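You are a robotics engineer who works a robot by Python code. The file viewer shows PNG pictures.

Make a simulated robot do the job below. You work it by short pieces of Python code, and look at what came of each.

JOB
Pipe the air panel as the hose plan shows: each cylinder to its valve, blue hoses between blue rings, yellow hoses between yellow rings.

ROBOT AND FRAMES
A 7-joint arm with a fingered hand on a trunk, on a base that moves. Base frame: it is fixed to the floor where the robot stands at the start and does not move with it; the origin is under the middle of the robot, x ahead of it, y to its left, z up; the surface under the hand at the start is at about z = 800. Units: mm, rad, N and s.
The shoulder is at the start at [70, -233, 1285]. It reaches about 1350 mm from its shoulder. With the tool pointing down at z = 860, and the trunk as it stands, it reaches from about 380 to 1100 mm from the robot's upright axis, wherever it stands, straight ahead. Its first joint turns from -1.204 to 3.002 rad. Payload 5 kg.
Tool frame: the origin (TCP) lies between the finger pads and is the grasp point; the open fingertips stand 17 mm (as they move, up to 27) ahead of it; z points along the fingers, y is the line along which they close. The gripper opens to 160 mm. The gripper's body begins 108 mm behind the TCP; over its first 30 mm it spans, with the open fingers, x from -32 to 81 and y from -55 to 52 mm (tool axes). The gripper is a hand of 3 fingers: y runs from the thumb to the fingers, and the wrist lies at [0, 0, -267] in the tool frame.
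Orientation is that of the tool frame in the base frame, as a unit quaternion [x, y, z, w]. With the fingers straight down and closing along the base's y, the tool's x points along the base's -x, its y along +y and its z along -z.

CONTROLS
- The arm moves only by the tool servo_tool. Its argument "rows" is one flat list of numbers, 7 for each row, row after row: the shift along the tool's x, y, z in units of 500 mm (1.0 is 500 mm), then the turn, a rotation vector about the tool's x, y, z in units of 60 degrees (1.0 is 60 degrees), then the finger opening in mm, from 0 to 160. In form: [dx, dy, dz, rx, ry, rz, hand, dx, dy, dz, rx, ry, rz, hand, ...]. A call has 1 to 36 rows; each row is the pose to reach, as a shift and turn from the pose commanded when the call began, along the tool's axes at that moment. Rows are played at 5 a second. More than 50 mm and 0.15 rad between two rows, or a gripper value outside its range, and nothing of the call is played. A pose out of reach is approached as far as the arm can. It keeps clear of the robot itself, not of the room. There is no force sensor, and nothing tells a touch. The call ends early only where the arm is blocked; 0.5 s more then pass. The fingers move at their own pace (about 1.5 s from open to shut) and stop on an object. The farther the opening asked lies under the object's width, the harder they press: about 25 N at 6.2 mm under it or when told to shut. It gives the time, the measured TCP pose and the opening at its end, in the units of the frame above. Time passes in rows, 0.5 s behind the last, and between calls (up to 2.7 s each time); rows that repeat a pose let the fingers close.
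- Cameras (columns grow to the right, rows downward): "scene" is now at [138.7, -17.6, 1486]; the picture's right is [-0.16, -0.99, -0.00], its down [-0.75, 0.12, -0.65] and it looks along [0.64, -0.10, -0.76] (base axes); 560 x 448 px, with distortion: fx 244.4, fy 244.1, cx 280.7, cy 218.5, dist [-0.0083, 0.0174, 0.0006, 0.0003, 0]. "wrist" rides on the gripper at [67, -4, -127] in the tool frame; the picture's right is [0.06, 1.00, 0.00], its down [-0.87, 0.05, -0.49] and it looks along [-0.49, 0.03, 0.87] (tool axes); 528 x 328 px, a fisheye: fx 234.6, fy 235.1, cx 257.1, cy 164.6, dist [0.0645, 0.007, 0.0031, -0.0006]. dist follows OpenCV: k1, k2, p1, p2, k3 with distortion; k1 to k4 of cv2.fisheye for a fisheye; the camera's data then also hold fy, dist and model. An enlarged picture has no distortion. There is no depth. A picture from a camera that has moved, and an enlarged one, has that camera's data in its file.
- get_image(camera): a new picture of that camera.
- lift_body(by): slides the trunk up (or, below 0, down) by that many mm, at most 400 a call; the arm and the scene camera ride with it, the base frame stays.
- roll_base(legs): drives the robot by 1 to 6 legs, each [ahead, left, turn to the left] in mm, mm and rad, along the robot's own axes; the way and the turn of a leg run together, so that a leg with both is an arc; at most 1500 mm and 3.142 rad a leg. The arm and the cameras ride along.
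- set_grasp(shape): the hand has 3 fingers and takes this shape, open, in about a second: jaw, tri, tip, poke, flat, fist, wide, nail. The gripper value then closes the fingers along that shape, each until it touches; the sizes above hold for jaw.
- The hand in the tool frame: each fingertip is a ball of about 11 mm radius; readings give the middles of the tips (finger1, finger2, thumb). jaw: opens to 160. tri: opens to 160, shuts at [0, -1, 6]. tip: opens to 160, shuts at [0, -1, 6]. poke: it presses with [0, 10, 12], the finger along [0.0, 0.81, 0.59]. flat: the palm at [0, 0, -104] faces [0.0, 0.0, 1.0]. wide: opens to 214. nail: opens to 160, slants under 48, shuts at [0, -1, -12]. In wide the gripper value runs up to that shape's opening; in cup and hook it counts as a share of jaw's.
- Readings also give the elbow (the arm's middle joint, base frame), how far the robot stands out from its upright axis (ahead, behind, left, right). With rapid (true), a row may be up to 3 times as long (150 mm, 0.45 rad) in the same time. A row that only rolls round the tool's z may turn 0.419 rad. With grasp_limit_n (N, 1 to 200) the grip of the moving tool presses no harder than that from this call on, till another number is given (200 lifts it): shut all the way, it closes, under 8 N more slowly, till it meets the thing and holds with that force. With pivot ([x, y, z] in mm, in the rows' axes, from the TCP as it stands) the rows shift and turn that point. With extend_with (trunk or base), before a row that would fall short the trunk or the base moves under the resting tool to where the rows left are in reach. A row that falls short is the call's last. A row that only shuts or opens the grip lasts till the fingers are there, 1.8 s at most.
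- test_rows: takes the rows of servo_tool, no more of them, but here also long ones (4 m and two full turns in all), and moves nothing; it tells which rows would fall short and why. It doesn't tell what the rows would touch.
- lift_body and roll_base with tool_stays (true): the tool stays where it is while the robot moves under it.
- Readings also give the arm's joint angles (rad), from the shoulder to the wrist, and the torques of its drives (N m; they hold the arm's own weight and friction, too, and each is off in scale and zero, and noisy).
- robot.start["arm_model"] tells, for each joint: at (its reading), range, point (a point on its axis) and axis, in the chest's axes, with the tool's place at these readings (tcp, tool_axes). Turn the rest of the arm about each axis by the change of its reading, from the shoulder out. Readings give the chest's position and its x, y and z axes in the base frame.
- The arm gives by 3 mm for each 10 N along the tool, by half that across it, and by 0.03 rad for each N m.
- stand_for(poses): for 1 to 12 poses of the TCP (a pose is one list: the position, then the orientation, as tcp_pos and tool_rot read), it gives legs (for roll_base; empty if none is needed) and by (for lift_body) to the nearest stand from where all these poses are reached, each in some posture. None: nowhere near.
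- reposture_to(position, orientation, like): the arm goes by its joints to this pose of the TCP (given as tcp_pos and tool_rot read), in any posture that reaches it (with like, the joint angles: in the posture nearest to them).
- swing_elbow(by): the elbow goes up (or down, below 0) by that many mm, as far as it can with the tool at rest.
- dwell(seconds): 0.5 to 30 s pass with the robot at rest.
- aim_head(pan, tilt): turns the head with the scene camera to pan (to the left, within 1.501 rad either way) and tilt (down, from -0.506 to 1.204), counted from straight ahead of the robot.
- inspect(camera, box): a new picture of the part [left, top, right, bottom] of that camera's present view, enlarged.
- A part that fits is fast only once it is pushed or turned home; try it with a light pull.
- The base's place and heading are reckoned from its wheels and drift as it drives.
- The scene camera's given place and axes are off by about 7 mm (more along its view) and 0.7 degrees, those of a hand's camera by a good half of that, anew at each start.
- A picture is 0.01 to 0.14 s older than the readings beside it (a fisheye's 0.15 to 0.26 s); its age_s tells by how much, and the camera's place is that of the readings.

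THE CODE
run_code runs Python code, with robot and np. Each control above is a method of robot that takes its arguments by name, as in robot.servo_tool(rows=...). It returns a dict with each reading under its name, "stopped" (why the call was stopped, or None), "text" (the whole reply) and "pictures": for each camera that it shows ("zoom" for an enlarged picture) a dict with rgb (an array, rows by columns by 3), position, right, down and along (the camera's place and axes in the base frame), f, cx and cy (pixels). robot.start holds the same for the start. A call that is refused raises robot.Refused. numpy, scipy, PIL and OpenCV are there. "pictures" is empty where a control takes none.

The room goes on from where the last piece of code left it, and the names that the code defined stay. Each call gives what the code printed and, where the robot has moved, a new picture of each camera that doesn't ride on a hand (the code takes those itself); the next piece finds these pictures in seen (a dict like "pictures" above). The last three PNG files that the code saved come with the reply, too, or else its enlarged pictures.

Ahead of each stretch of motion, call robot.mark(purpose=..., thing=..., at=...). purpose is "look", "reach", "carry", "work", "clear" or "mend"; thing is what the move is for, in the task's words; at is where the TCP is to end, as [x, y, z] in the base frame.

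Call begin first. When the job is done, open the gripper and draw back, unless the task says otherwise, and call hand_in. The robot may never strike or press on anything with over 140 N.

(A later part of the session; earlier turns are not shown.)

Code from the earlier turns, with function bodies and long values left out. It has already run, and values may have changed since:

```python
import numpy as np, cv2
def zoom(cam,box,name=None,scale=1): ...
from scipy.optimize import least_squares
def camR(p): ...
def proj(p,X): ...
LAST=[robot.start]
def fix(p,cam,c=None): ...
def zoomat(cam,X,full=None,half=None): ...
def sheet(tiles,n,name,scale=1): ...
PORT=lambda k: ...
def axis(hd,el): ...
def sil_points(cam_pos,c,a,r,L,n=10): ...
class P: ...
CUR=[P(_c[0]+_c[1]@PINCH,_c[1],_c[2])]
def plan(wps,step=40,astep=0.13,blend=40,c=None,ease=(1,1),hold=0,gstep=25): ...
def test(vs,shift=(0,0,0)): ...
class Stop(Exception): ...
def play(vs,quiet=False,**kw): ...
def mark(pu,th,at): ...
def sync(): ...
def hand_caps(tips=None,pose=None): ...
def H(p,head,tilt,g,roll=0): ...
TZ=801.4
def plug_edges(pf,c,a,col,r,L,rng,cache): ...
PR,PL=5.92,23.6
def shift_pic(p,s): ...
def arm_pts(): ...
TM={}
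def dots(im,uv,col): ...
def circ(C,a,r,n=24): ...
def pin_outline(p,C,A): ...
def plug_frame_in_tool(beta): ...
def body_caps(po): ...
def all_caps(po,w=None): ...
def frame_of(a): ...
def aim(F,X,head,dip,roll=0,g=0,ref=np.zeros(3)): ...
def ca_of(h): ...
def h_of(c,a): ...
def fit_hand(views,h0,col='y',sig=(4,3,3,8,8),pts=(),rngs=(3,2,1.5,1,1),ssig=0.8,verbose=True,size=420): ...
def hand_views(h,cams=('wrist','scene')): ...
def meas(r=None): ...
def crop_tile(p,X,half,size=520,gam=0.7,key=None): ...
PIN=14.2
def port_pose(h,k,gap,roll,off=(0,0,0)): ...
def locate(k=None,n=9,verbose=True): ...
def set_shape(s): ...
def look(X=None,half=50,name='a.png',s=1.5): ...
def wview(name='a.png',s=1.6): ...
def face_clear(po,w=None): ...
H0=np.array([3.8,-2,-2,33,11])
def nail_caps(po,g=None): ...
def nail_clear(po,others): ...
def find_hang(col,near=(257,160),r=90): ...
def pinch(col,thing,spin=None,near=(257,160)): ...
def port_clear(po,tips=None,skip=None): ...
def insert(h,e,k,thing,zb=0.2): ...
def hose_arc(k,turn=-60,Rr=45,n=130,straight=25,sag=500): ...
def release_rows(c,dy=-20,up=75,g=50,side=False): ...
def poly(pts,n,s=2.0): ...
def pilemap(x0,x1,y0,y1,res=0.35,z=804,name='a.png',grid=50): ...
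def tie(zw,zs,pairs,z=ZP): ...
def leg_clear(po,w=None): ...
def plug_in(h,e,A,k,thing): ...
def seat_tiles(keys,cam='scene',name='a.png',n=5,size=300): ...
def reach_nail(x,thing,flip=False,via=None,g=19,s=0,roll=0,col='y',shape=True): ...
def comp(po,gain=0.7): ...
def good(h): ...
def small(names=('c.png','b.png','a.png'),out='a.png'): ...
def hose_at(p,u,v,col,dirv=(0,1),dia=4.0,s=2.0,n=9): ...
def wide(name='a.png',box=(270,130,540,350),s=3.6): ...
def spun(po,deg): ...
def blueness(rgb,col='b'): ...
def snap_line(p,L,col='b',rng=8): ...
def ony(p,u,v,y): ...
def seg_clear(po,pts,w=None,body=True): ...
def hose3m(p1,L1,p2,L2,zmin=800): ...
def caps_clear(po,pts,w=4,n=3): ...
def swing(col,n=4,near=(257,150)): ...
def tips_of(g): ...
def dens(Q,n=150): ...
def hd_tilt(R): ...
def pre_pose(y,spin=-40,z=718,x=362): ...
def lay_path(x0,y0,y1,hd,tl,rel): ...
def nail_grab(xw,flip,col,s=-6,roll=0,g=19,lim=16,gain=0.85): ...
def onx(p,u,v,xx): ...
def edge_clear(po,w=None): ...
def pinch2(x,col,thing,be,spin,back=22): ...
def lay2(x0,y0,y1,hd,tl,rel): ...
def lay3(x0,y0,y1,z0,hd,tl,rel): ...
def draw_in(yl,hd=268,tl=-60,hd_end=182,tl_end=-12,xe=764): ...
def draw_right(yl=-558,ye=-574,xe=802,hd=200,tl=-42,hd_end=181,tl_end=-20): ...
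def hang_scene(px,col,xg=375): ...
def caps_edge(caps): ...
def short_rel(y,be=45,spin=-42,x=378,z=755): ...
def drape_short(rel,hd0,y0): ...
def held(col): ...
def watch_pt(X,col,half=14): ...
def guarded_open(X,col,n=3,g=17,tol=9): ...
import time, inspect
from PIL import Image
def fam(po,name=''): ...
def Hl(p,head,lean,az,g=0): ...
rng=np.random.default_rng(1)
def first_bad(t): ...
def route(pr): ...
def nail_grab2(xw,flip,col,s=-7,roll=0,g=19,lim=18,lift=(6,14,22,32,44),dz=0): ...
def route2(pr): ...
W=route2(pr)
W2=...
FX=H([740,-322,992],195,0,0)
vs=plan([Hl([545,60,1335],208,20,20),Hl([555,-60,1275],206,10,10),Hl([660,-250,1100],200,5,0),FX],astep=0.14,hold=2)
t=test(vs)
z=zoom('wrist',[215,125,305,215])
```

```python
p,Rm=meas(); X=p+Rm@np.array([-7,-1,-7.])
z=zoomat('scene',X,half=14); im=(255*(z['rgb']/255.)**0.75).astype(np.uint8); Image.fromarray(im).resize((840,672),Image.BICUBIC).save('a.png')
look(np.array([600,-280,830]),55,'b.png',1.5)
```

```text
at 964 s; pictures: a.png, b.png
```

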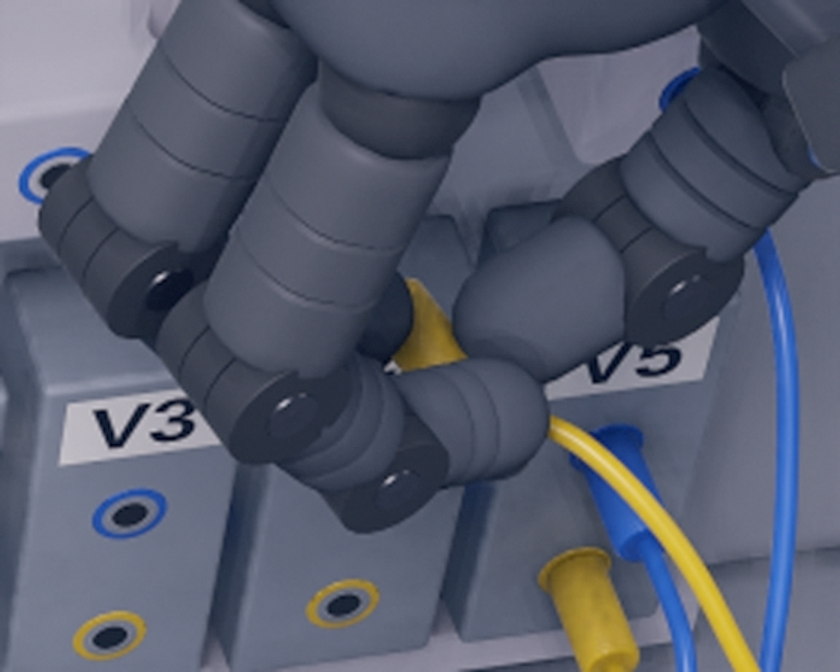

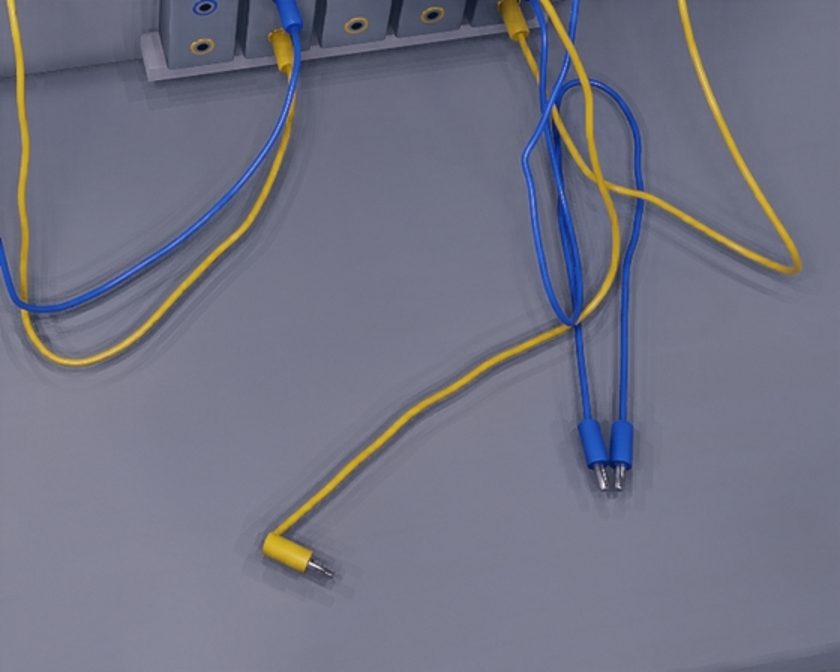

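```python
def ncaps(pose=None,tips=None):
    p,Rm=pose or meas(); C=[]
    for t,s in zip(np.array(LAST[0]['fingertips'] if tips is None else tips),(1,1,-1)):
        r=10.8 if s>0 else 11.6; d=t+[0,s*25,-9.5]; pip=d+[0,s*17,-30]; C+=[(t,d,r),(d+[-3,0,0],d+[3,0,0],11.5),(d,pip,11.5)]
    return [(p+Rm@a,p+Rm@b,r) for a,b,r in C]
def na_of(n):
    """plug in the nail grip: centre and axis in the hand's axes; n = centre, yaw toward the thumb, pitch down"""
    y,pt=np.radians(n[3:5]); return np.array(n[:3],float),np.array([-np.cos(y)*np.cos(pt),-np.sin(y)*np.cos(pt),np.sin(pt)])
def nview(n,cam,half=None):
    p,Rm=meas(); c,a=na_of(n); z=fix(zoomat(cam,p+Rm@(c+a*8),half=half or (40 if cam=='wrist' else 16)),cam); z['caps']=ncaps((p,Rm)); return z,p,Rm
def ntile(v,n,key,half=22,size=640,E=None,tips=True):
    z,p,Rm=v; c,a=na_of(n); C=p+Rm@c; A=Rm@a
    im,T=crop_tile(z,C+A*7,half,size=size,key=key); dots(im,T(sil_points(z['position'],C,A,PR,PL)),(255,0,0)); dots(im,T(pin_outline(z,C,A)),(255,0,255))
    if tips:
        for a_,b_,r in z['caps'][::3]:
            d=a_-z['position']; dots(im,T(circ(a_,d/np.linalg.norm(d),r,40)),(0,255,255))
    if E is not None: dots(im,np.c_[E[0],np.ones(len(E[0]))][E[2]]@TM[key][1].T,(0,255,0))
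    return im
n0=np.array([-7,-1,-7,10,0.])
vw=nview(n0,'wrist'); vsn=nview(n0,'scene')
sheet([ntile(vw,n0,'w',size=700),ntile(vsn,n0,'s',half=30,size=700)],2,'a.png')
print(LAST[0]['fingertips'])
```

```text
[[15.2, 4.0, -12.7], [-15.0, 11.2, -11.2], [0.1, -13.2, -13.1]]
at 967 s; pictures: a.png
```

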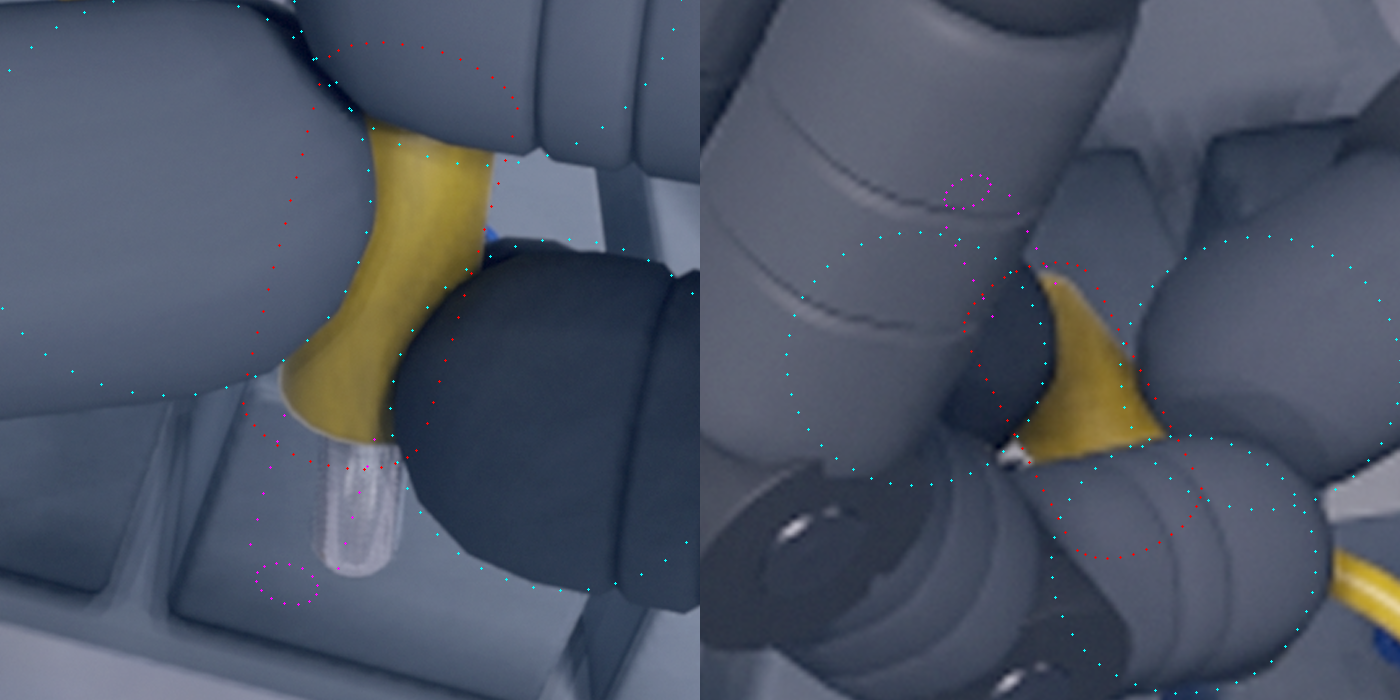

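```python
def polyd(Q,pt):
    a,b=Q[:-1],Q[1:]; d=b-a; t=np.clip(((pt-a)*d).sum(1)/np.maximum((d*d).sum(1),1e-9),0,1); return np.linalg.norm(a+d*t[:,None]-pt,axis=1).min()
def hull_sd(uv,pt):
    Hh=cv2.convexHull(uv.astype(np.float32)); return -cv2.pointPolygonTest(Hh,(float(pt[0]),float(pt[1])),True)
def body3(C,A): return np.vstack([circ(C+A*s,A,PR,48) for s in(-PL/2,PL/2)])
def pin3(C,A): return np.vstack([circ(C+A*s,A,r,36) for s,r in((PL/2,3.0),(PL/2+PIN-1.2,3.0),(PL/2+PIN,2.1))])
def nfit(views,n0,pts,sig=(3,3,1.5,8,6),ssig=0.7,auto=None):
    """pts: (view index, 'b' or 'p', u, v) in the picture's own pixels"""
    n0=np.array(n0,float)
    def f(x):
        c,a=na_of(x); r=list((x[:5]-n0)/sig)+list(x[5:7]/ssig); cache={}
        for i,part,u,v in pts:
            z,p,Rm=views[i]
            if (i,part) not in cache:
                zz=shift_pic(z,x[5:7]) if i else z; C=p+Rm@c; A=Rm@a; uv=proj(zz,body3(C,A) if part=='b' else pin3(C,A))
                from scipy.spatial import ConvexHull
                cache[i,part]=(ConvexHull(uv).equations,z['f']/((C-z['position'])@camR(z)[:,2]))
            eq,s=cache[i,part]; r.append((eq[:,:2]@[u,v]+eq[:,2]).max()/s/(0.25 if i else 0.12))
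        return np.array(r)
    so=least_squares(f,np.r_[n0,0,0],loss='soft_l1',f_scale=1.5,diff_step=None); x=so.x
    sd=np.sqrt(np.diag(np.linalg.inv(so.jac.T@so.jac))); c,a=na_of(x)
    print('n',x,'sd',sd[:5],'rms %.2f'%np.sqrt(np.mean(so.fun**2)),'tip',c+a*(PL/2+PIN)); return x[:5]
def tpx(key,u,v):
    p,M=TM[key]; return np.linalg.solve(M[:,:2],np.array([u,v])-M[:,2])
pts=[(0,'p',*tpx('w',u,v)) for u,v in((320,450),(312,530),(405,480),(401,545),(355,577),(330,568),(385,567))]
pts+=[(0,'b',*tpx('w',u,v)) for u,v in((280,378),(284,400),(300,421),(330,438),(360,445),(390,445),(494,155),(488,210),(483,260))]
pts+=[(1,'b',*tpx('s',u-700,v)) for u,v in((1065,281),(1100,325),(1130,375),(1168,435),(1042,271),(1015,438),(1030,462))]
n1=nfit([vw,vsn],[-6,0,-7,3,0],pts)
n1b=nfit([vw,vsn],[-6,0,-7,3,0],pts,sig=(9,9,9,20,20))
sheet([ntile(vw,n1,'w',size=700,tips=False),ntile(vsn,n1,'s',half=30,size=700,tips=False)],2,'a.png')
```

```text
n [-5.89 -0.31 -6.19  1.76  3.11  0.02  1.07] sd [0.6  0.07 0.86 0.24 0.53] rms 1.16 tip [-31.84  -1.1   -4.78]
n [-6.11 -0.29 -5.88  1.79  3.03 -0.13  1.14] sd [0.73 0.08 1.04 0.25 0.56] rms 1.14 tip [-32.06  -1.1   -4.5 ]
at 967 s; pictures: a.png
```

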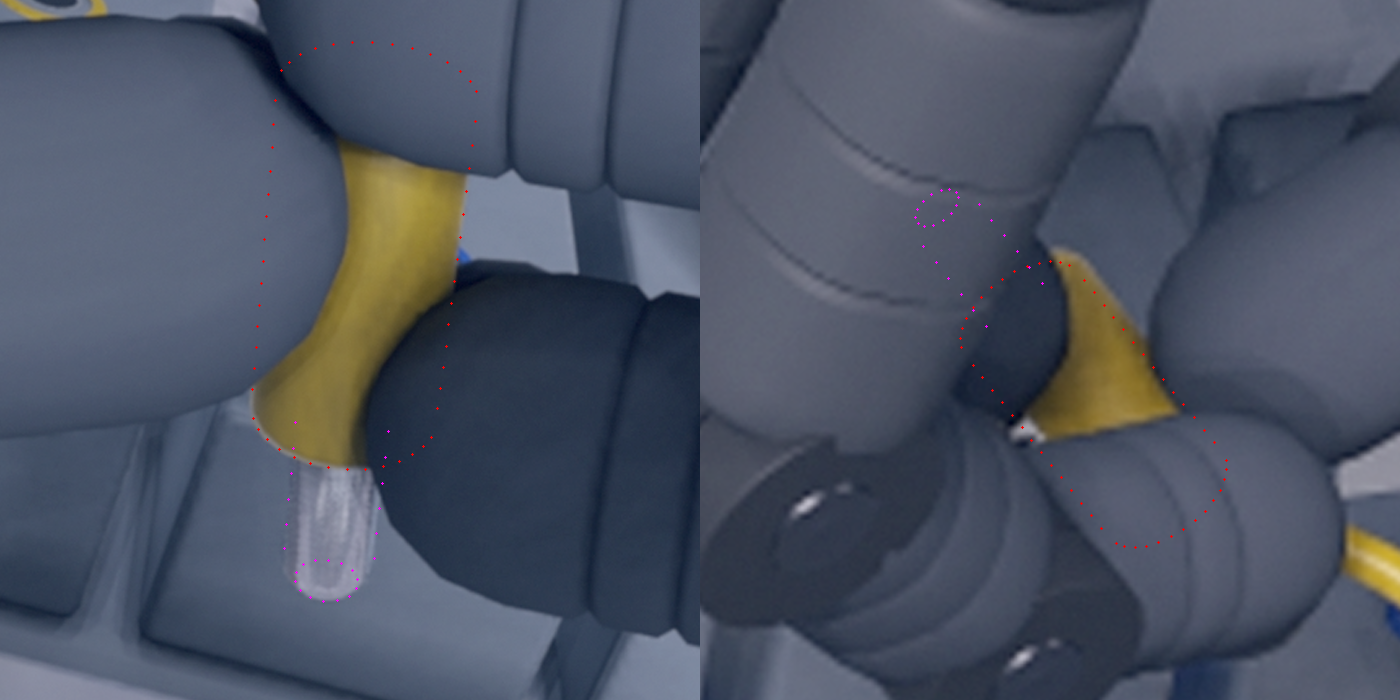

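```python
def npose(n,k,gap,off=(0,0,0),yaw=0,dip=0,roll=0):
    c,a=na_of(n); up=np.array([0,0,-1.]); up=up-a*(up@a); up/=np.linalg.norm(up); F=np.c_[a,np.cross(up,a),up]
    return aim(F,PORT(k)-[gap,0,0]+np.array(off),yaw,dip,roll,ref=c+a*(PL/2+PIN))
def nalign(n,k,name='a.png',half=20):
    p0,R0=meas(); c,a=na_of(n); p,Rm,o=locate(k); X=PORT(k); tip=p+Rm@(c+a*(PL/2+PIN))
    v=nview(n,'wrist'); im=ntile(v,n,'w',half=half,size=640,tips=False); X0=p0+R0@Rm.T@(X-p); z,M=TM['w']
    dots(im,np.c_[proj(z,circ(X0,np.array([1.,0,0]),7.35,24)),np.ones(24)]@M.T,(0,255,0))
    z=zoomat('scene',X,half=16); im2=cv2.resize((255*(z['rgb'][:,56:504]/255.)**0.75).astype(np.uint8),(640,640),interpolation=cv2.INTER_CUBIC)
    sheet([im,im2],2,name); print('tip - hole',tip-X,'axis',Rm@a); return tip-X,Rm@a,v
p,Rm,o=locate('CODEy'); d=p-CUR[0].p; print('true - commanded',d)
n=n1; tg=npose(n,'CODEy',4).mv(-d*[0.8,0.8,0.8]); print(tg.p,hd_tilt(tg.R))
vs=plan([tg.mv([-14,0,0]),tg],step=14,blend=8,hold=2); t=test(vs+[tg.mv([10,0,0])]); print(t); assert t.startswith('every')
play(vs); e,A,vw=nalign(n,'CODEy')
```

```text
rings ['CODEy', 'CODEb', 'V4y'] hand shift [ 0.71 -1.26  1.32] turn [-0.13  0.06 -0.11] rms 0.79
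true - commanded [-0.42 -2.19  0.61]
[ 770.34 -319.86  979.85] (np.float64(181.75899840596037), np.float64(-3.106336504190777), np.float64(-0.09520856531859764))
every row is in reach
t 972.7 n 7 pinch [ 768.44 -320.84  980.06] err [-1.89 -0.98  0.22] [ 0.07  0.11 -0.1 ] w 0.1 q [ 1.63  0.76 -2.12  1.71 -1.03 -0.07  0.9 ] elb [ 503. -597. 1553.] 
rings ['CODEy', 'V4b', 'SEALb'] hand shift [ 1.46 -0.84 -0.18] turn [-0.04  0.01  0.04] rms 0.57
tip - hole [-4.17 -0.09 -0.5 ] axis [ 1. -0. -0.]
at 975 s; pictures: scene, a.png
```

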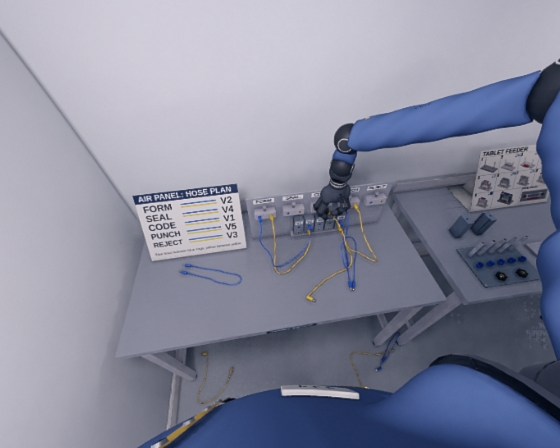

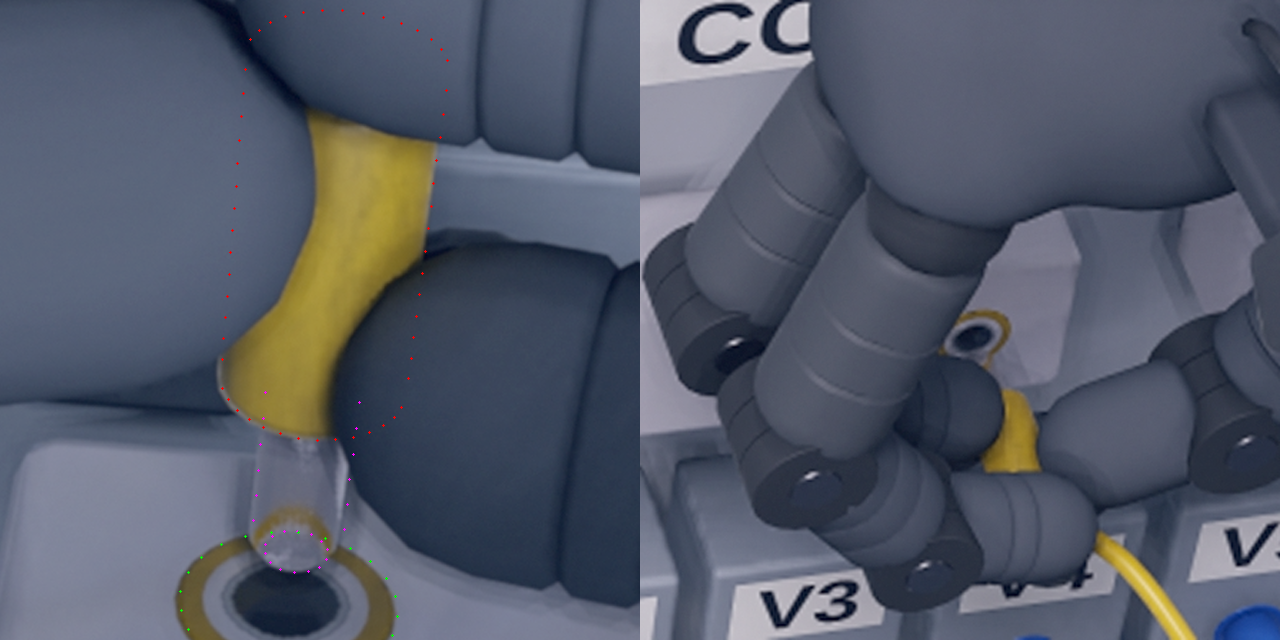

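```python
c=CUR[0].mv([0,-e[1],-e[2]+0.2]); p0=meas()[0]; D=5.9-e[0]
play([c.mv([d,0,0]) for d in(1.5,3.5,5.5,8,D,D)],quiet=True); print('moved',meas()[0]-p0,'of',D,LAST[0]['fingertips'])
e,A,vw=nalign(n,'CODEy')
```

```text
moved [12.05 -0.67  1.76] of 10.07209491388519 [[14.9, 2.8, -12.3], [-15.6, 11.4, -10.6], [-0.4, -12.2, -11.6]]
rings ['V4b', 'V3y', 'V1b', 'SEALb'] hand shift [-0.28  0.81  0.57] turn [ 0.06 -0.01 -0.02] rms 0.94
tip - hole [6.24 1.09 1.9 ] axis [ 1. -0. -0.]
at 979 s; pictures: scene, a.png
```

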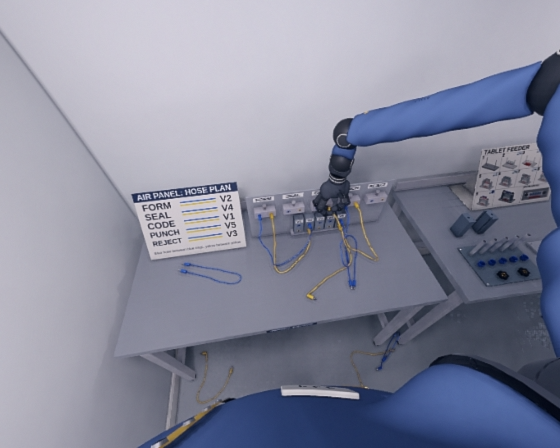

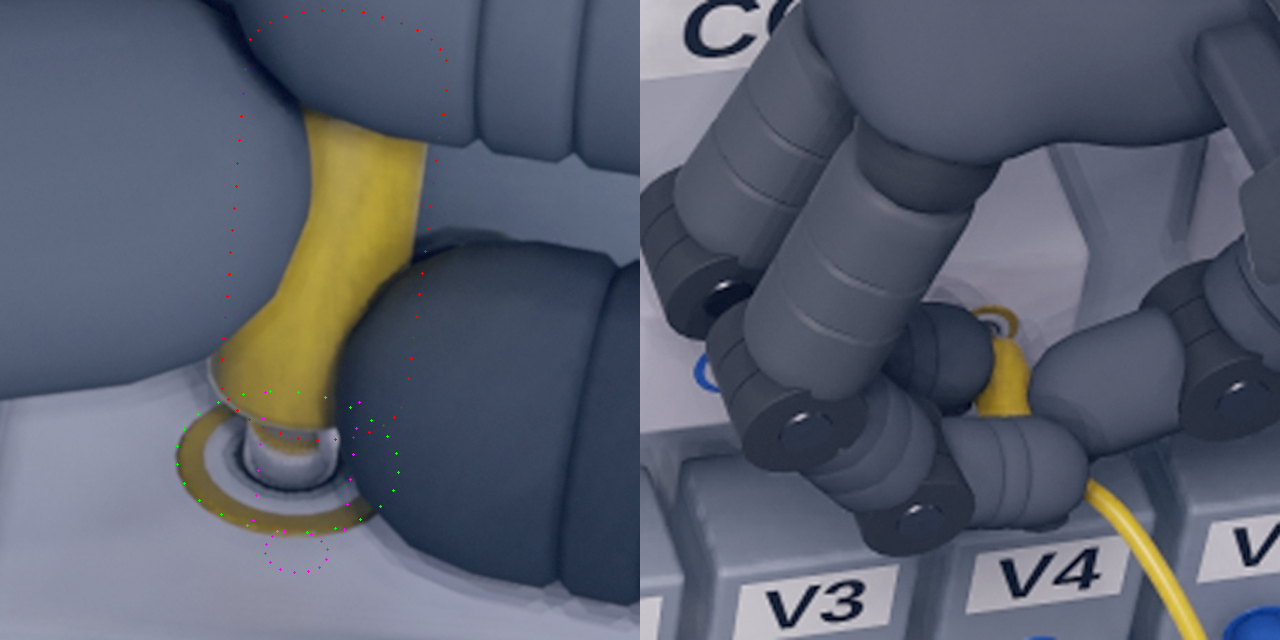

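```python
def fix_release(k,thing,e,h=H0,roll=-17):
    c=CUR[0].mv([0,-0.5*e[1],-0.7*e[2]]); pp=port_pose(h,k,-6,roll); up=P(pp.p+[-62,-5,88],pp.R,30)
    rel=[c.mv([0,0,0],g=0),c.mv([0,0,0],g=10),c.mv([-1,0,1],g=20),c.mv([-3,0,9],g=24)]
    vs=rel+plan([c.mv([-12,0,35],g=26),up],c=rel[-1],astep=0.14,blend=20,ease=(0,1))
    return vs,up
vs,up=fix_release('CODEy','yellow hose for V4',e)
print(np.round(up.p),hd_tilt(up.R),'open face',face_clear(up,160),'low',min(min(a[2],b[2])-r for a,b,r in all_caps(up,160)))
print([round(min(805.6-max(a[0],b[0])-r for a,b,r in nail_caps(v)+body_caps(v))) for v in vs]); t=test(vs); print(t); assert t.startswith('every')
mark('clear','yellow hose for V4',up)
play(vs[:4],quiet=True); wview('b.png',1.3); play(vs[4:])
wview('a.png',1.5); look(PORT('CODEy')+[-60,0,-30],45,'c.png',1.5)
```

```text
[ 713. -320. 1072.] (np.float64(317.9181142922114), np.float64(59.9761340361019), np.float64(-9.213017975790274)) open face 37.55340301808862 low 1029.6899430072244
[-19, -19, -18, -16, -5, -2, 4, 10, 10, 8, 7, 8, 10, 13, 17, 22, 28, 33, 39, 46, 53, 60, 68, 73, 76]
would fall short: row 20, 21, 22, 23, 24, 25 (row 20: joint 3, 5 at its end (1 is at the shoulder); short by 5.0 mm and 0.14 rad; another posture of the arm reaches the last pose; with extend_with the robot looks for a place from which the rows are in reach)
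Traceback (most recent call last):
  File "code325", line 9, in <module>
    print([round(min(805.6-max(a[0],b[0])-r for a,b,r in nail_caps(v)+body_caps(v))) for v in vs]); t=test(vs); print(t); assert t.startswith('every')
                                                                                                                                 ~~~~~~~~~~~~^^^^^^^^^
AssertionError
at 979 s; pictures: scene
```

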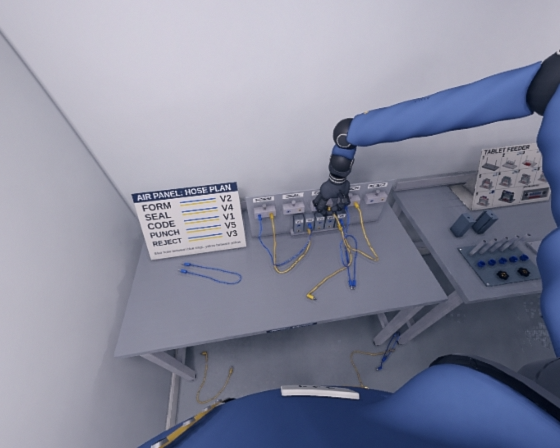

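```python
def swing_twist(Rm):
    z=Rm[:,2]; lean=np.degrees(np.arccos(-z[2])); az=np.degrees(np.arctan2(z[1],z[0]))
    R0=Hl([0,0,0],0,lean,az).R; M=R0.T@Rm; return -np.degrees(np.arctan2(M[1,0],M[0,0])),lean,az
def fix_release(k,e,h=H0,roll=-17,ex=1.0):
    c=CUR[0].mv([0,-0.5*e[1],-0.7*e[2]]); pp=port_pose(h,k,-6,roll); up=P(pp.p+[-62,-5,88],pp.R,30)
    hd,le,az=swing_twist(up.R); h0=hd_tilt(c.R)[0]
    rel=[c.mv([0,0,0],g=0),c.mv([0,0,0],g=10),c.mv([-1,0,1],g=20),c.mv([-3,0,9],g=24)]
    W=[c.mv([-14,0,38],g=26)]+[Hl(up.p+[8*(1-s),0,-12*(1-s)],h0+(hd-h0)*s,le*s**ex,az,30) for s in(0.25,0.5,0.75)]+[up]
    return rel+plan(W,c=rel[-1],astep=0.145,blend=20,ease=(0,1)),up
pp=port_pose(H0,'CODEy',-6,-17); print(swing_twist(pp.R), np.abs(Hl([0,0,0],*swing_twist(pp.R)).R-pp.R).max())
for ex in(1,0.7,0.5,1.3):
    vs,up=fix_release('CODEy',e,ex=ex); print(ex,len(vs),test(vs)[:200]); 
print([round(face_clear(v,30)) for v in vs])
Image.fromarray(robot.get_image(camera='wrist')['pictures']['wrist']['rgb'][::4,::4]).save('s.png')
```

```text
(np.float64(-31.24887876392379), np.float64(61.702235344158304), np.float64(-20.772183724186984)) 2.220446049250313e-16
1 33 would fall short: row 19, 20, 21, 22, 23, 24, 25, 26, 27, 32, 33 (row 19: joint 5, 7 at its end (1 is at the shoulder); short by 2.0 mm and 0.052 rad; another posture of the arm reaches the last pose;
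0.7 33 would fall short: row 19, 20, 21, 22, 23, 24, 25, 31, 32, 33 (row 19: joint 5, 7 at its end (1 is at the shoulder); short by 2.0 mm and 0.087 rad; another posture of the arm reaches the last pose; wit
0.5 33 would fall short: row 19, 20, 21, 22, 31, 32, 33 (row 19: joint 5, 7 at its end (1 is at the shoulder); short by 2.0 mm and 0.105 rad; another posture of the arm reaches the last pose; with extend_wit
1.3 33 would fall short: row 20, 21, 22, 23, 24, 25, 26, 27, 28, 32, 33 (row 20: joint 5, 7 at its end (1 is at the shoulder); short by 3.0 mm and 0.157 rad; another posture of the arm reaches the last pose;
[-19, -19, -18, -16, -1, 9, 10, 12, 14, 17, 21, 23, 24, 27, 31, 36, 36, 36, 37, 39, 42, 46, 50, 56, 60, 63, 66, 69, 71, 69, 67, 66, 65]
at 979 s; pictures: scene, s.png
```

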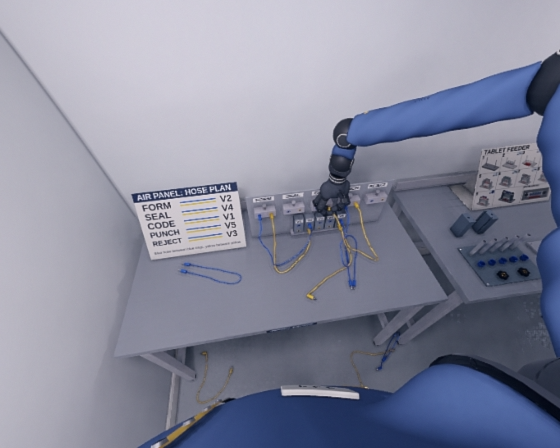

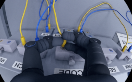

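```python
def fix_release(k,e,h=H0,roll=-17,pr=(0.5,1.3,20,0),astep=0.145):
    ex,eh,daz,dx=pr
    c=CUR[0].mv([0,-0.5*e[1],-0.7*e[2]]); pp=port_pose(h,k,-6,roll); up=P(pp.p+[-62,-5,88],pp.R,30)
    hd,le,az=swing_twist(up.R); h0=hd_tilt(c.R)[0]
    rel=[c.mv([0,0,0],g=0),c.mv([0,0,0],g=10),c.mv([-1,0,1],g=20),c.mv([-3,0,9],g=24)]
    W=[c.mv([-14,0,38],g=26)]+[Hl(up.p+[8*(1-s)+dx*np.sin(np.pi*s),0,-12*(1-s)],h0+(hd-h0)*s**eh,le*s**ex,az+daz*(1-s**2),30) for s in(0.25,0.5,0.75)]+[up]
    return rel+plan(W,c=rel[-1],astep=astep,blend=20,ease=(0,1)),up
out=[]; t0=time.time()
while time.time()-t0<45:
    pr=(rng.uniform(0.2,1.0),rng.uniform(0.9,1.8),rng.uniform(-20,60),rng.uniform(-20,10))
    vs,up=fix_release('CODEy',e,pr=pr); t=test(vs); fb=first_bad(t); out.append((fb[0],fb,len(vs),np.round(pr,2),t[:t.find('(')].count(',')))
out.sort(key=lambda o:(-o[0],o[2]))
for o in out[:14]: print(o[1:])
print(len(out),sum(o[0]==99 for o in out))
Image.fromarray(robot.get_image(camera='wrist')['pictures']['wrist']['rgb'][::4,::4]).save('s.png')
```

```text
((99, ''), 32, array([ 0.91,  1.18, 39.77,  5.28]), 0)
((99, ''), 32, array([ 0.68,  1.55, 30.57,  7.92]), 0)
((99, ''), 32, array([ 0.76,  1.39, 47.45, -4.24]), 0)
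((99, ''), 32, array([  0.46,   1.1 ,  56.34, -17.73]), 0)
((99, ''), 32, array([  0.27,   0.91,  27.49, -13.79]), 0)
((99, ''), 32, array([ 0.93,  1.04, 38.94, -0.24]), 0)
((99, ''), 32, array([  0.52,   1.31,  28.18, -18.94]), 0)
((99, ''), 32, array([ 0.54,  1.34, 56.2 , -2.13]), 0)
((99, ''), 32, array([ 0.66,  1.64, 45.78, -8.43]), 0)
((99, ''), 32, array([  0.66,   1.66,  34.15, -16.15]), 0)
((99, ''), 32, array([ 0.65,  1.24, 34.2 , -7.06]), 0)
((99, ''), 32, array([  0.79,   1.06,  48.84, -16.31]), 0)
((99, ''), 32, array([ 0.93,  0.91, 59.24, -5.87]), 0)
((99, ''), 32, array([  0.86,   1.34,  46.15, -17.05]), 0)
52 28
at 979 s; pictures: scene, s.png
```

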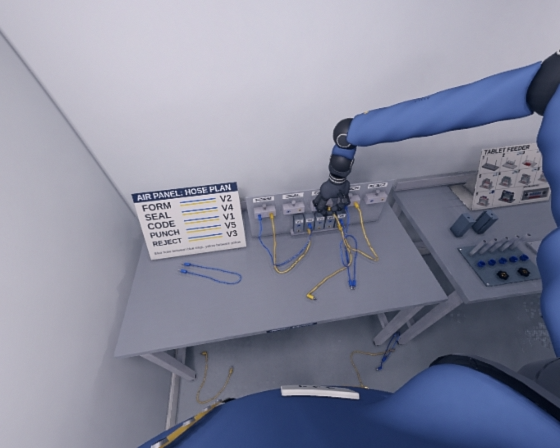

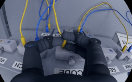

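```python
vs,up=fix_release('CODEy',e,pr=(0.7,1.3,45,-5)); t=test(vs); print(t,[round(face_clear(v,30)) for v in vs]); assert t.startswith('every')
mark('clear','yellow hose for V4',up)
play(vs)
wview('a.png',1.5); look(PORT('CODEy')+[-60,0,-30],45,'b.png',1.5)
```

```text
every row is in reach [-19, -19, -18, -16, 2, 17, 23, 30, 38, 43, 42, 42, 43, 44, 46, 49, 53, 53, 54, 55, 57, 59, 61, 63, 65, 68, 71, 73, 71, 68, 66, 65]
t 989.2 n 32 pinch [ 711.35 -320.78 1073.77] err [-1.23 -0.9   1.65] [-0.1   0.08  0.12] w 28.3 q [ 0.19  0.61 -0.82  2.21  1.48 -1.09  1.51] elb [ 184. -533. 1069.]
at 989 s; pictures: scene, a.png, b.png
```

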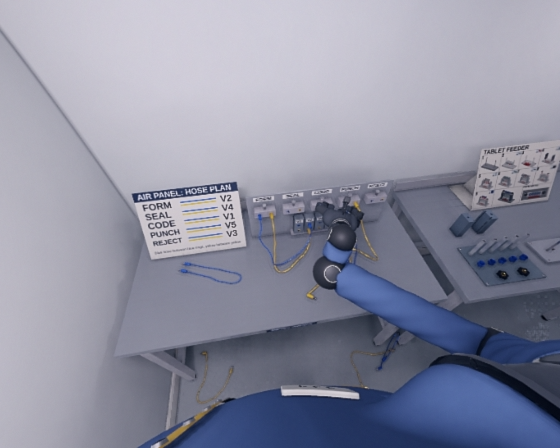

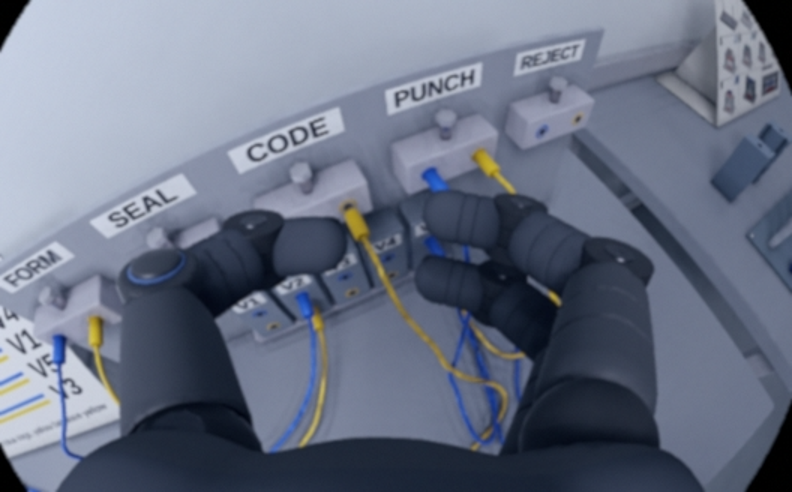

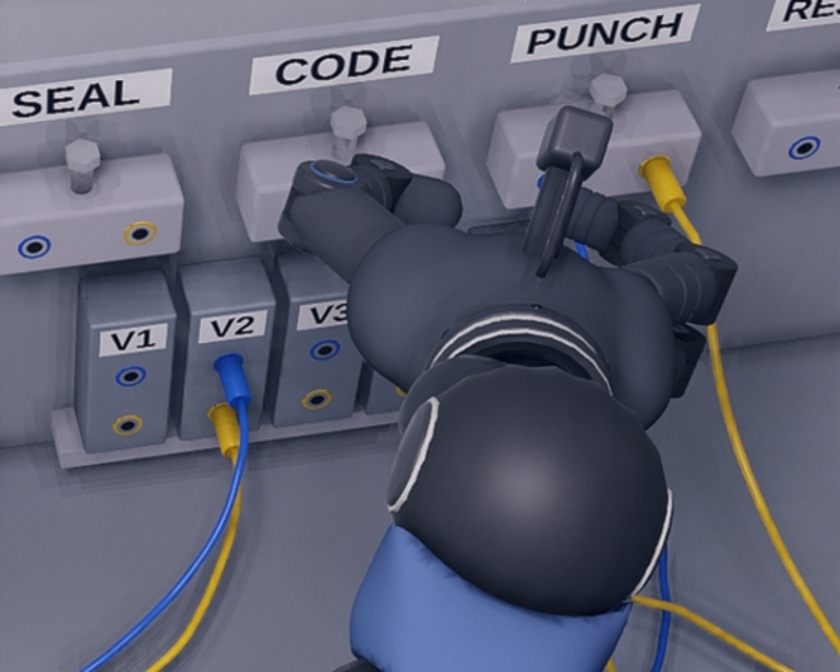

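```python
def fix_plug(k,col,name='c.png',depth=6):
    """the loose plug in the port, in the axes of the hand's present readings"""
    p0,R0=meas(); p,Rm,o=locate(k); X=PORT(k); X0=p0+R0@Rm.T@(X-p); ctr=X0-[PL/2+PIN-depth,0,0]
    z=fix(zoomat('wrist',ctr,half=40),'wrist'); z['caps']=hand_caps()
    x=np.r_[ctr,0,2]; cache={'dark':45}
    def mk(v): A=axis(v[1],v[2]); return X0+v[3:6]-A*(PL/2+PIN-v[0]),A
    v=np.array([depth,0,2,0,0,0.])
    for rg in(4,3,2,1.5,1):
        q,N,ok,s=plug_edges(z,*mk(v),col,PR,PL,rg,cache)
        f=lambda v:np.r_[(((proj(z,sil_points(z['position'],*mk(v),PR,PL))-q)*N).sum(1)/(0.25*s))[ok],(v-[depth,0,2,0,0,0])/[3,5,5,0.3,0.3,0.3]]
        so=least_squares(f,v,loss='soft_l1',f_scale=1.5); v=so.x
    C,A=mk(v); print('depth, heading, elevation, shift',v,'n',ok.sum(),'rms %.2f'%np.sqrt(np.mean(so.fun**2)))
    im,T=crop_tile(z,C+A*7,26,size=560,key='f'); dots(im,T(sil_points(z['position'],C,A,PR,PL)),(255,0,0)); dots(im,T(circ(X0,np.array([1.,0,0]),7.35,24)),(0,255,0))
    if name: Image.fromarray(im).save(name)
    return np.r_[C,v[1],v[2]],v
xf,v=fix_plug('CODEy','y','a.png')
z=zoom('wrist',[250,170,380,310]); Image.fromarray((255*(z['rgb']/255.)**0.75).astype(np.uint8)).resize((780,780*z['rgb'].shape[0]//z['rgb'].shape[1]),Image.BICUBIC).save('b.png')
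```

```text
rings ['V3b', 'V4b', 'REJECTb', 'V1b', 'V3y'] hand shift [ 0.49 -0.82 -1.17] turn [-0.   -0.04 -0.07] rms 0.81
depth, heading, elevation, shift [ 6.59  0.11 -0.25  0.01  0.06  0.08] n 46 rms 0.42
at 989 s; pictures: a.png, b.png
```

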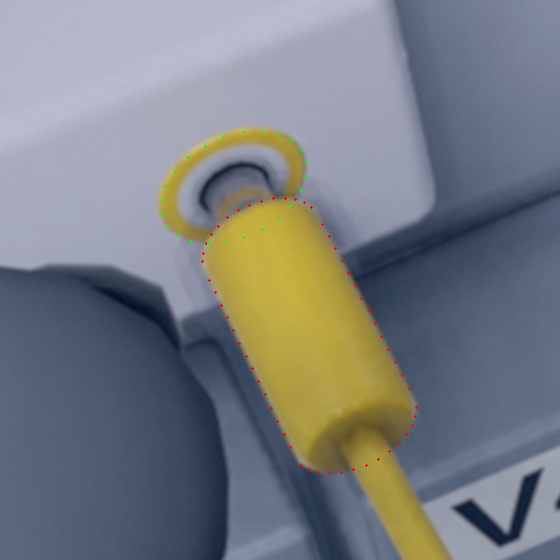

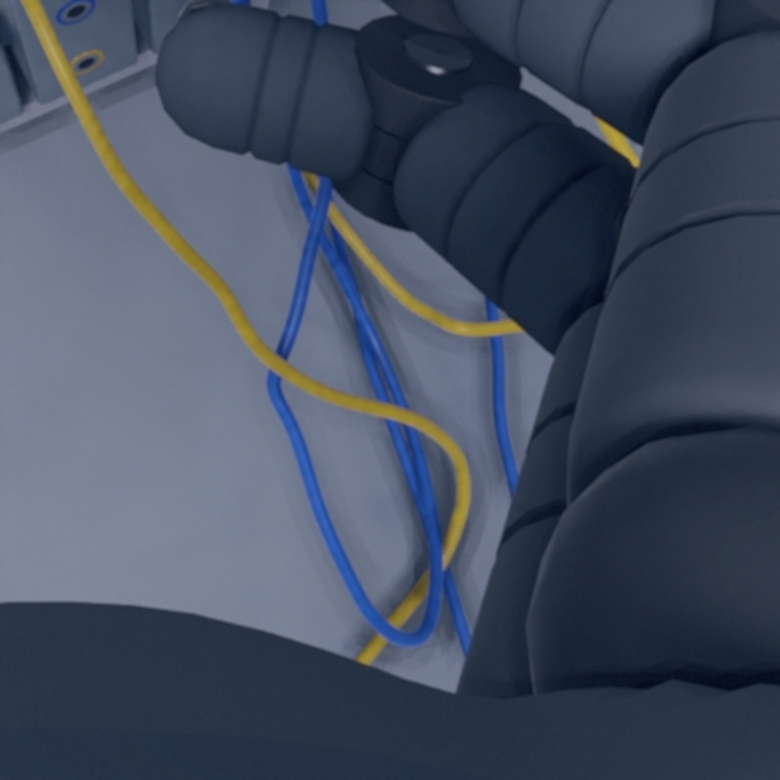

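```python
def fix_reach(xf,thing,h=H0,roll=-17,g=20):
    c,a=ca_of(h); gp=aim(frame_of(a),xf[:3],0,0,roll,ref=c,g=g); e0=meas()[0]-CUR[0].p; gp=gp.mv(-0.4*e0)
    vs=plan([gp.mv([-30,-3,44],g=50),gp.mv([-17,-1,16],g=40),gp.mv([-8,0,2],g=26),gp],c=P(CUR[0].p,CUR[0].R,160),step=22,blend=10,gstep=24,hold=2)
    t=test(vs); print(len(vs),t[:200],'face',[round(face_clear(v)) for v in vs],port_clear(gp,tips_of(g))); 
    if not t.startswith('every'): raise Stop()
    mark('reach',thing,gp); set_shape('jaw'); play(vs,grasp_limit_n=18); return gp
gp=fix_reach(xf,'yellow hose for V4')
xf2,v=fix_plug('CODEy','y','a.png',depth=6.6); p,Rm=meas(); print('h now',h_of(Rm.T@(xf2[:3]-p),Rm.T@axis(*xf2[3:5])),'want',H0)
wview('b.png',1.3)
```

```text
11 every row is in reach face [37, 35, 33, 31, 29, 23, 16, 10, 5, 5, 5] {}
t 992.9 n 11 pinch [ 772.88 -314.15  984.86] err [-2.24 -0.58  0.12] [ 0.05 -0.1   0.86] w 32.6 q [ 0.12  0.56 -0.71  1.99  0.98 -0.99  1.96] elb [ 158. -512. 1055.] 
rings ['V3b', 'V3y', 'SEALb'] hand shift [-1.81  0.36 -1.48] turn [-0.06 -0.07  0.36] rms 1.42
depth, heading, elevation, shift [ 9.06 -1.16  0.27  0.02 -0.04  0.11] n 48 rms 0.65
h now [ 6.6  -0.8  -3.06 32.74  9.35] want [ 3.8 -2.  -2.  33.  11. ]
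at 993 s; pictures: scene, a.png, b.png
```

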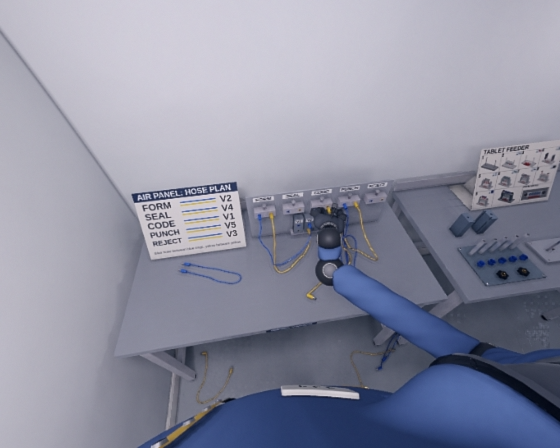

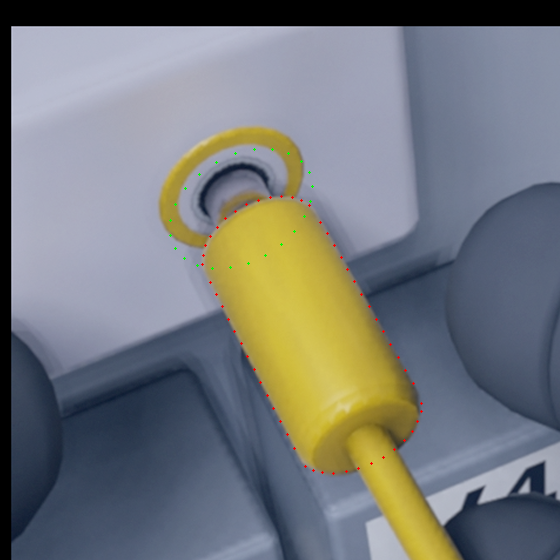

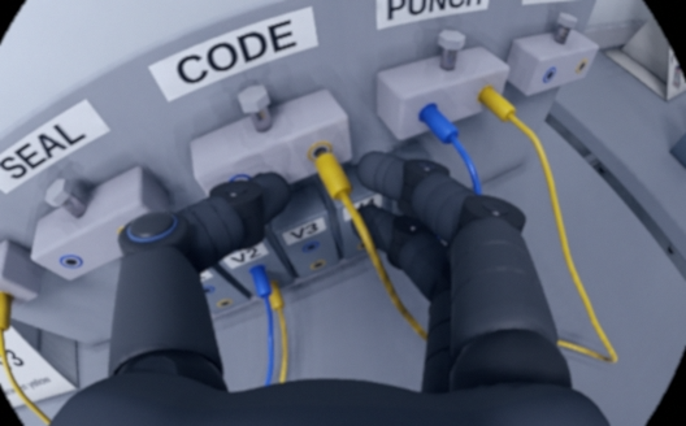

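```python
r=robot.get_image(camera='wrist'); print({k:r[k] for k in r if k not in('pictures','text')})
print(meas()[0]-CUR[0].p, LAST[0]['fingertips'])
xf2,v=fix_plug('CODEy','y','a.png',depth=6.6); p,Rm=meas(); print('h now',h_of(Rm.T@(xf2[:3]-p),Rm.T@axis(*xf2[3:5])),'want',H0)
z=zoom('wrist',[170,100,330,210]); Image.fromarray((255*(z['rgb']/255.)**0.75).astype(np.uint8)).resize((900,900*z['rgb'].shape[0]//z['rgb'].shape[1]),Image.BICUBIC).save('b.png')
for a,b,r_ in hand_caps()[::5]: print(a-PORT('CODEy'),r_)
```

```text
{'stopped': None, 'taken': ''}
[-0.31 -1.59  1.19] [[15.1, 21.9, 5.8], [-15.1, 21.9, 7.6], [-0.1, -33.1, 4.7]]
rings ['V3b', 'V3y', 'SEALb'] hand shift [-1.81  0.36 -1.48] turn [-0.06 -0.07  0.36] rms 1.43
depth, heading, elevation, shift [ 6.84 -1.44 -0.08  0.01  0.39 -0.11] n 49 rms 0.74
h now [ 6.01 -0.98 -2.25 32.32  9.18] want [ 3.8 -2.  -2.  33.  11. ]
[-29.53 -19.75   5.95] 10.8
[-39.33 -10.32 -21.08] 10.8
[-12.93  34.72   2.02] 11.6
at 993 s; pictures: a.png, b.png
```

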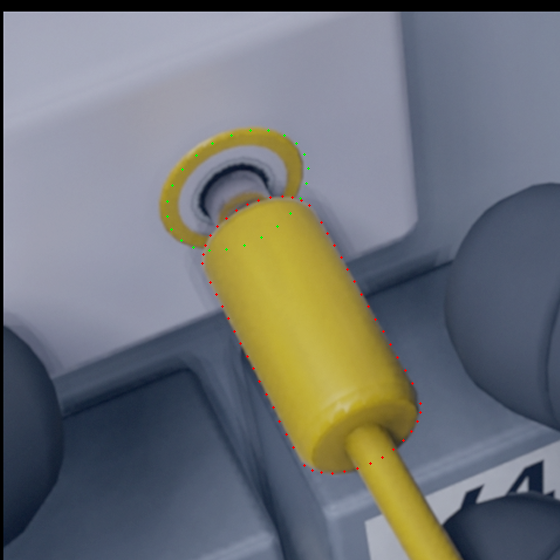

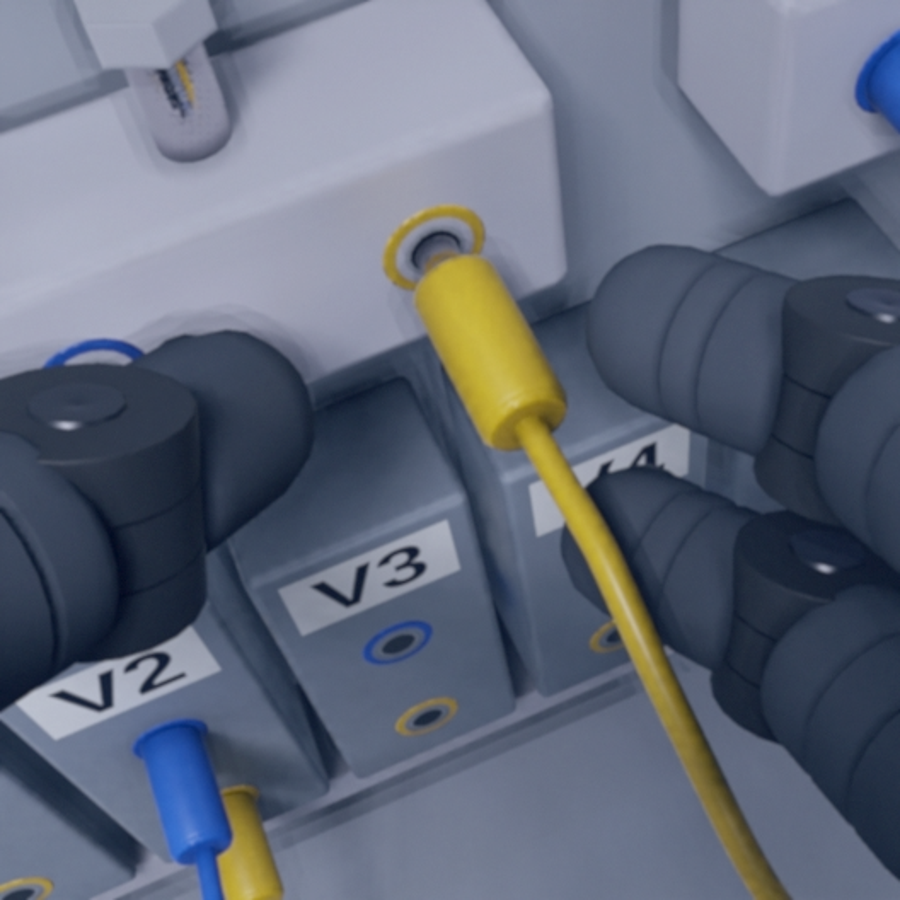

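```python
c=CUR[0]
play([c.mv([-3.5,0,0],g=16),c.mv([-4,0,0],g=16),c.mv([-2,0.3,0],g=16),c.mv([0.6,0.6,0],g=16),c.mv([0.6,0.6,0],g=16)],quiet=True); print(LAST[0]['gripper_width'],LAST[0]['fingertips'])
xf2,v=fix_plug('CODEy','y','a.png',depth=6.6); p,Rm=meas(); hn=h_of(Rm.T@(xf2[:3]-p),Rm.T@axis(*xf2[3:5])); print('h now',hn,'want',H0)
```

```text
16.3 [[14.6, 18.4, 6.3], [-15.3, 18.4, 5.6], [0.3, -19.9, 6.1]]
rings ['V3b', 'SEALy', 'V3y', 'SEALb'] hand shift [ 0.22  0.82 -1.56] turn [ 0.12 -0.07  0.05] rms 1.06
depth, heading, elevation, shift [ 6.9  -1.14  0.09  0.    0.08 -0.04] n 49 rms 0.72
h now [ 4.35 -1.45 -3.47 32.86  9.75] want [ 3.8 -2.  -2.  33.  11. ]
at 995 s; pictures: scene, a.png
```

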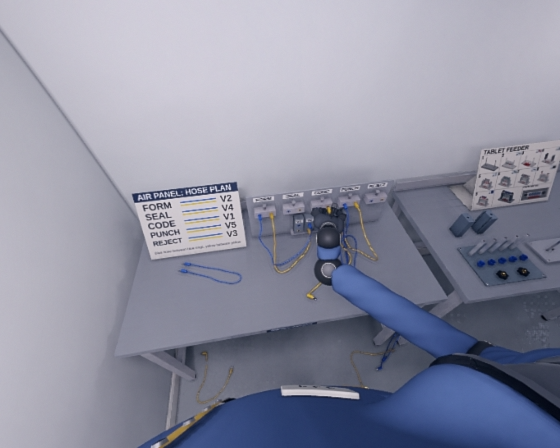

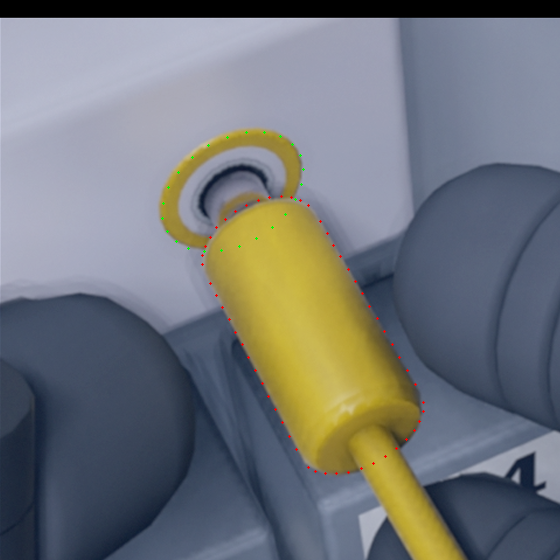

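```python
def fix_grip(hn,col,thing,k):
    c=CUR[0]; d=c.R@plug_frame_in_tool(hn[3])@np.array([hn[0]-3.8,0.5*(hn[1]+2),hn[2]+1.5]); g=c.mv(d*0.9)
    play([g.mv([0,0,0],g=16),g.mv([0,0,0],g=12),g.mv([0,0,0],g=8),g.mv([0,0,0],g=0)],grasp_limit_n=18,quiet=True); print('w',LAST[0]['gripper_width'],LAST[0]['fingertips'])
    mark('carry',thing,PORT(k)-[28,0,0]); p0=meas()[0]
    play([CUR[0].mv([-x,0,0]) for x in(2,5,10,17,22)],quiet=True); print('moved',meas()[0]-p0)
    h,t=fit_hand(hand_views(H0,('wrist',)),H0,col); sheet(t,1,'a.png',1.3); return h
h=fix_grip(hn,'y','yellow hose for V4','V4y'); print(good(h)); wview('b.png',1.3)
for roll in(-30,-25,-20,-17,-12,-5,0):
    po=port_pose(h,'V4y',-PIN,roll); print(roll,port_clear(po),port_clear(po.mv([-12,0,0]),tips_of(14)),'low',round(min(min(a[2],b[2])-r for a,b,r in all_caps(po,4))-TZ,1))
```

```text
w 5.6 [[14.9, 13.7, 5.8], [-14.7, 8.2, 3.7], [0.4, -10.4, 3.4]]
moved [-21.81   0.86   1.27]
h [ 4.26 -1.92 -4.07 33.94 12.48 -0.   -0.  ] sd [1.1  0.41 2.34 4.08 0.93] n [27] rms 0.42 tip [ 17.04 -10.31  32.47]
False
-30 {'V2y': 13.4, 'V2b': 14.1} {} low 18.3
-25 {'V2b': 13.1} {} low 18.0
-20 {'V2b': 13.8} {} low 17.4
-17 {} {} low 16.8
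-12 {'V5y': 13.0} {} low 16.0
-5 {'V5y': 10.5} {} low 15.1
0 {'V5y': 9.1} {} low 14.6
at 998 s; pictures: scene, a.png, b.png
```

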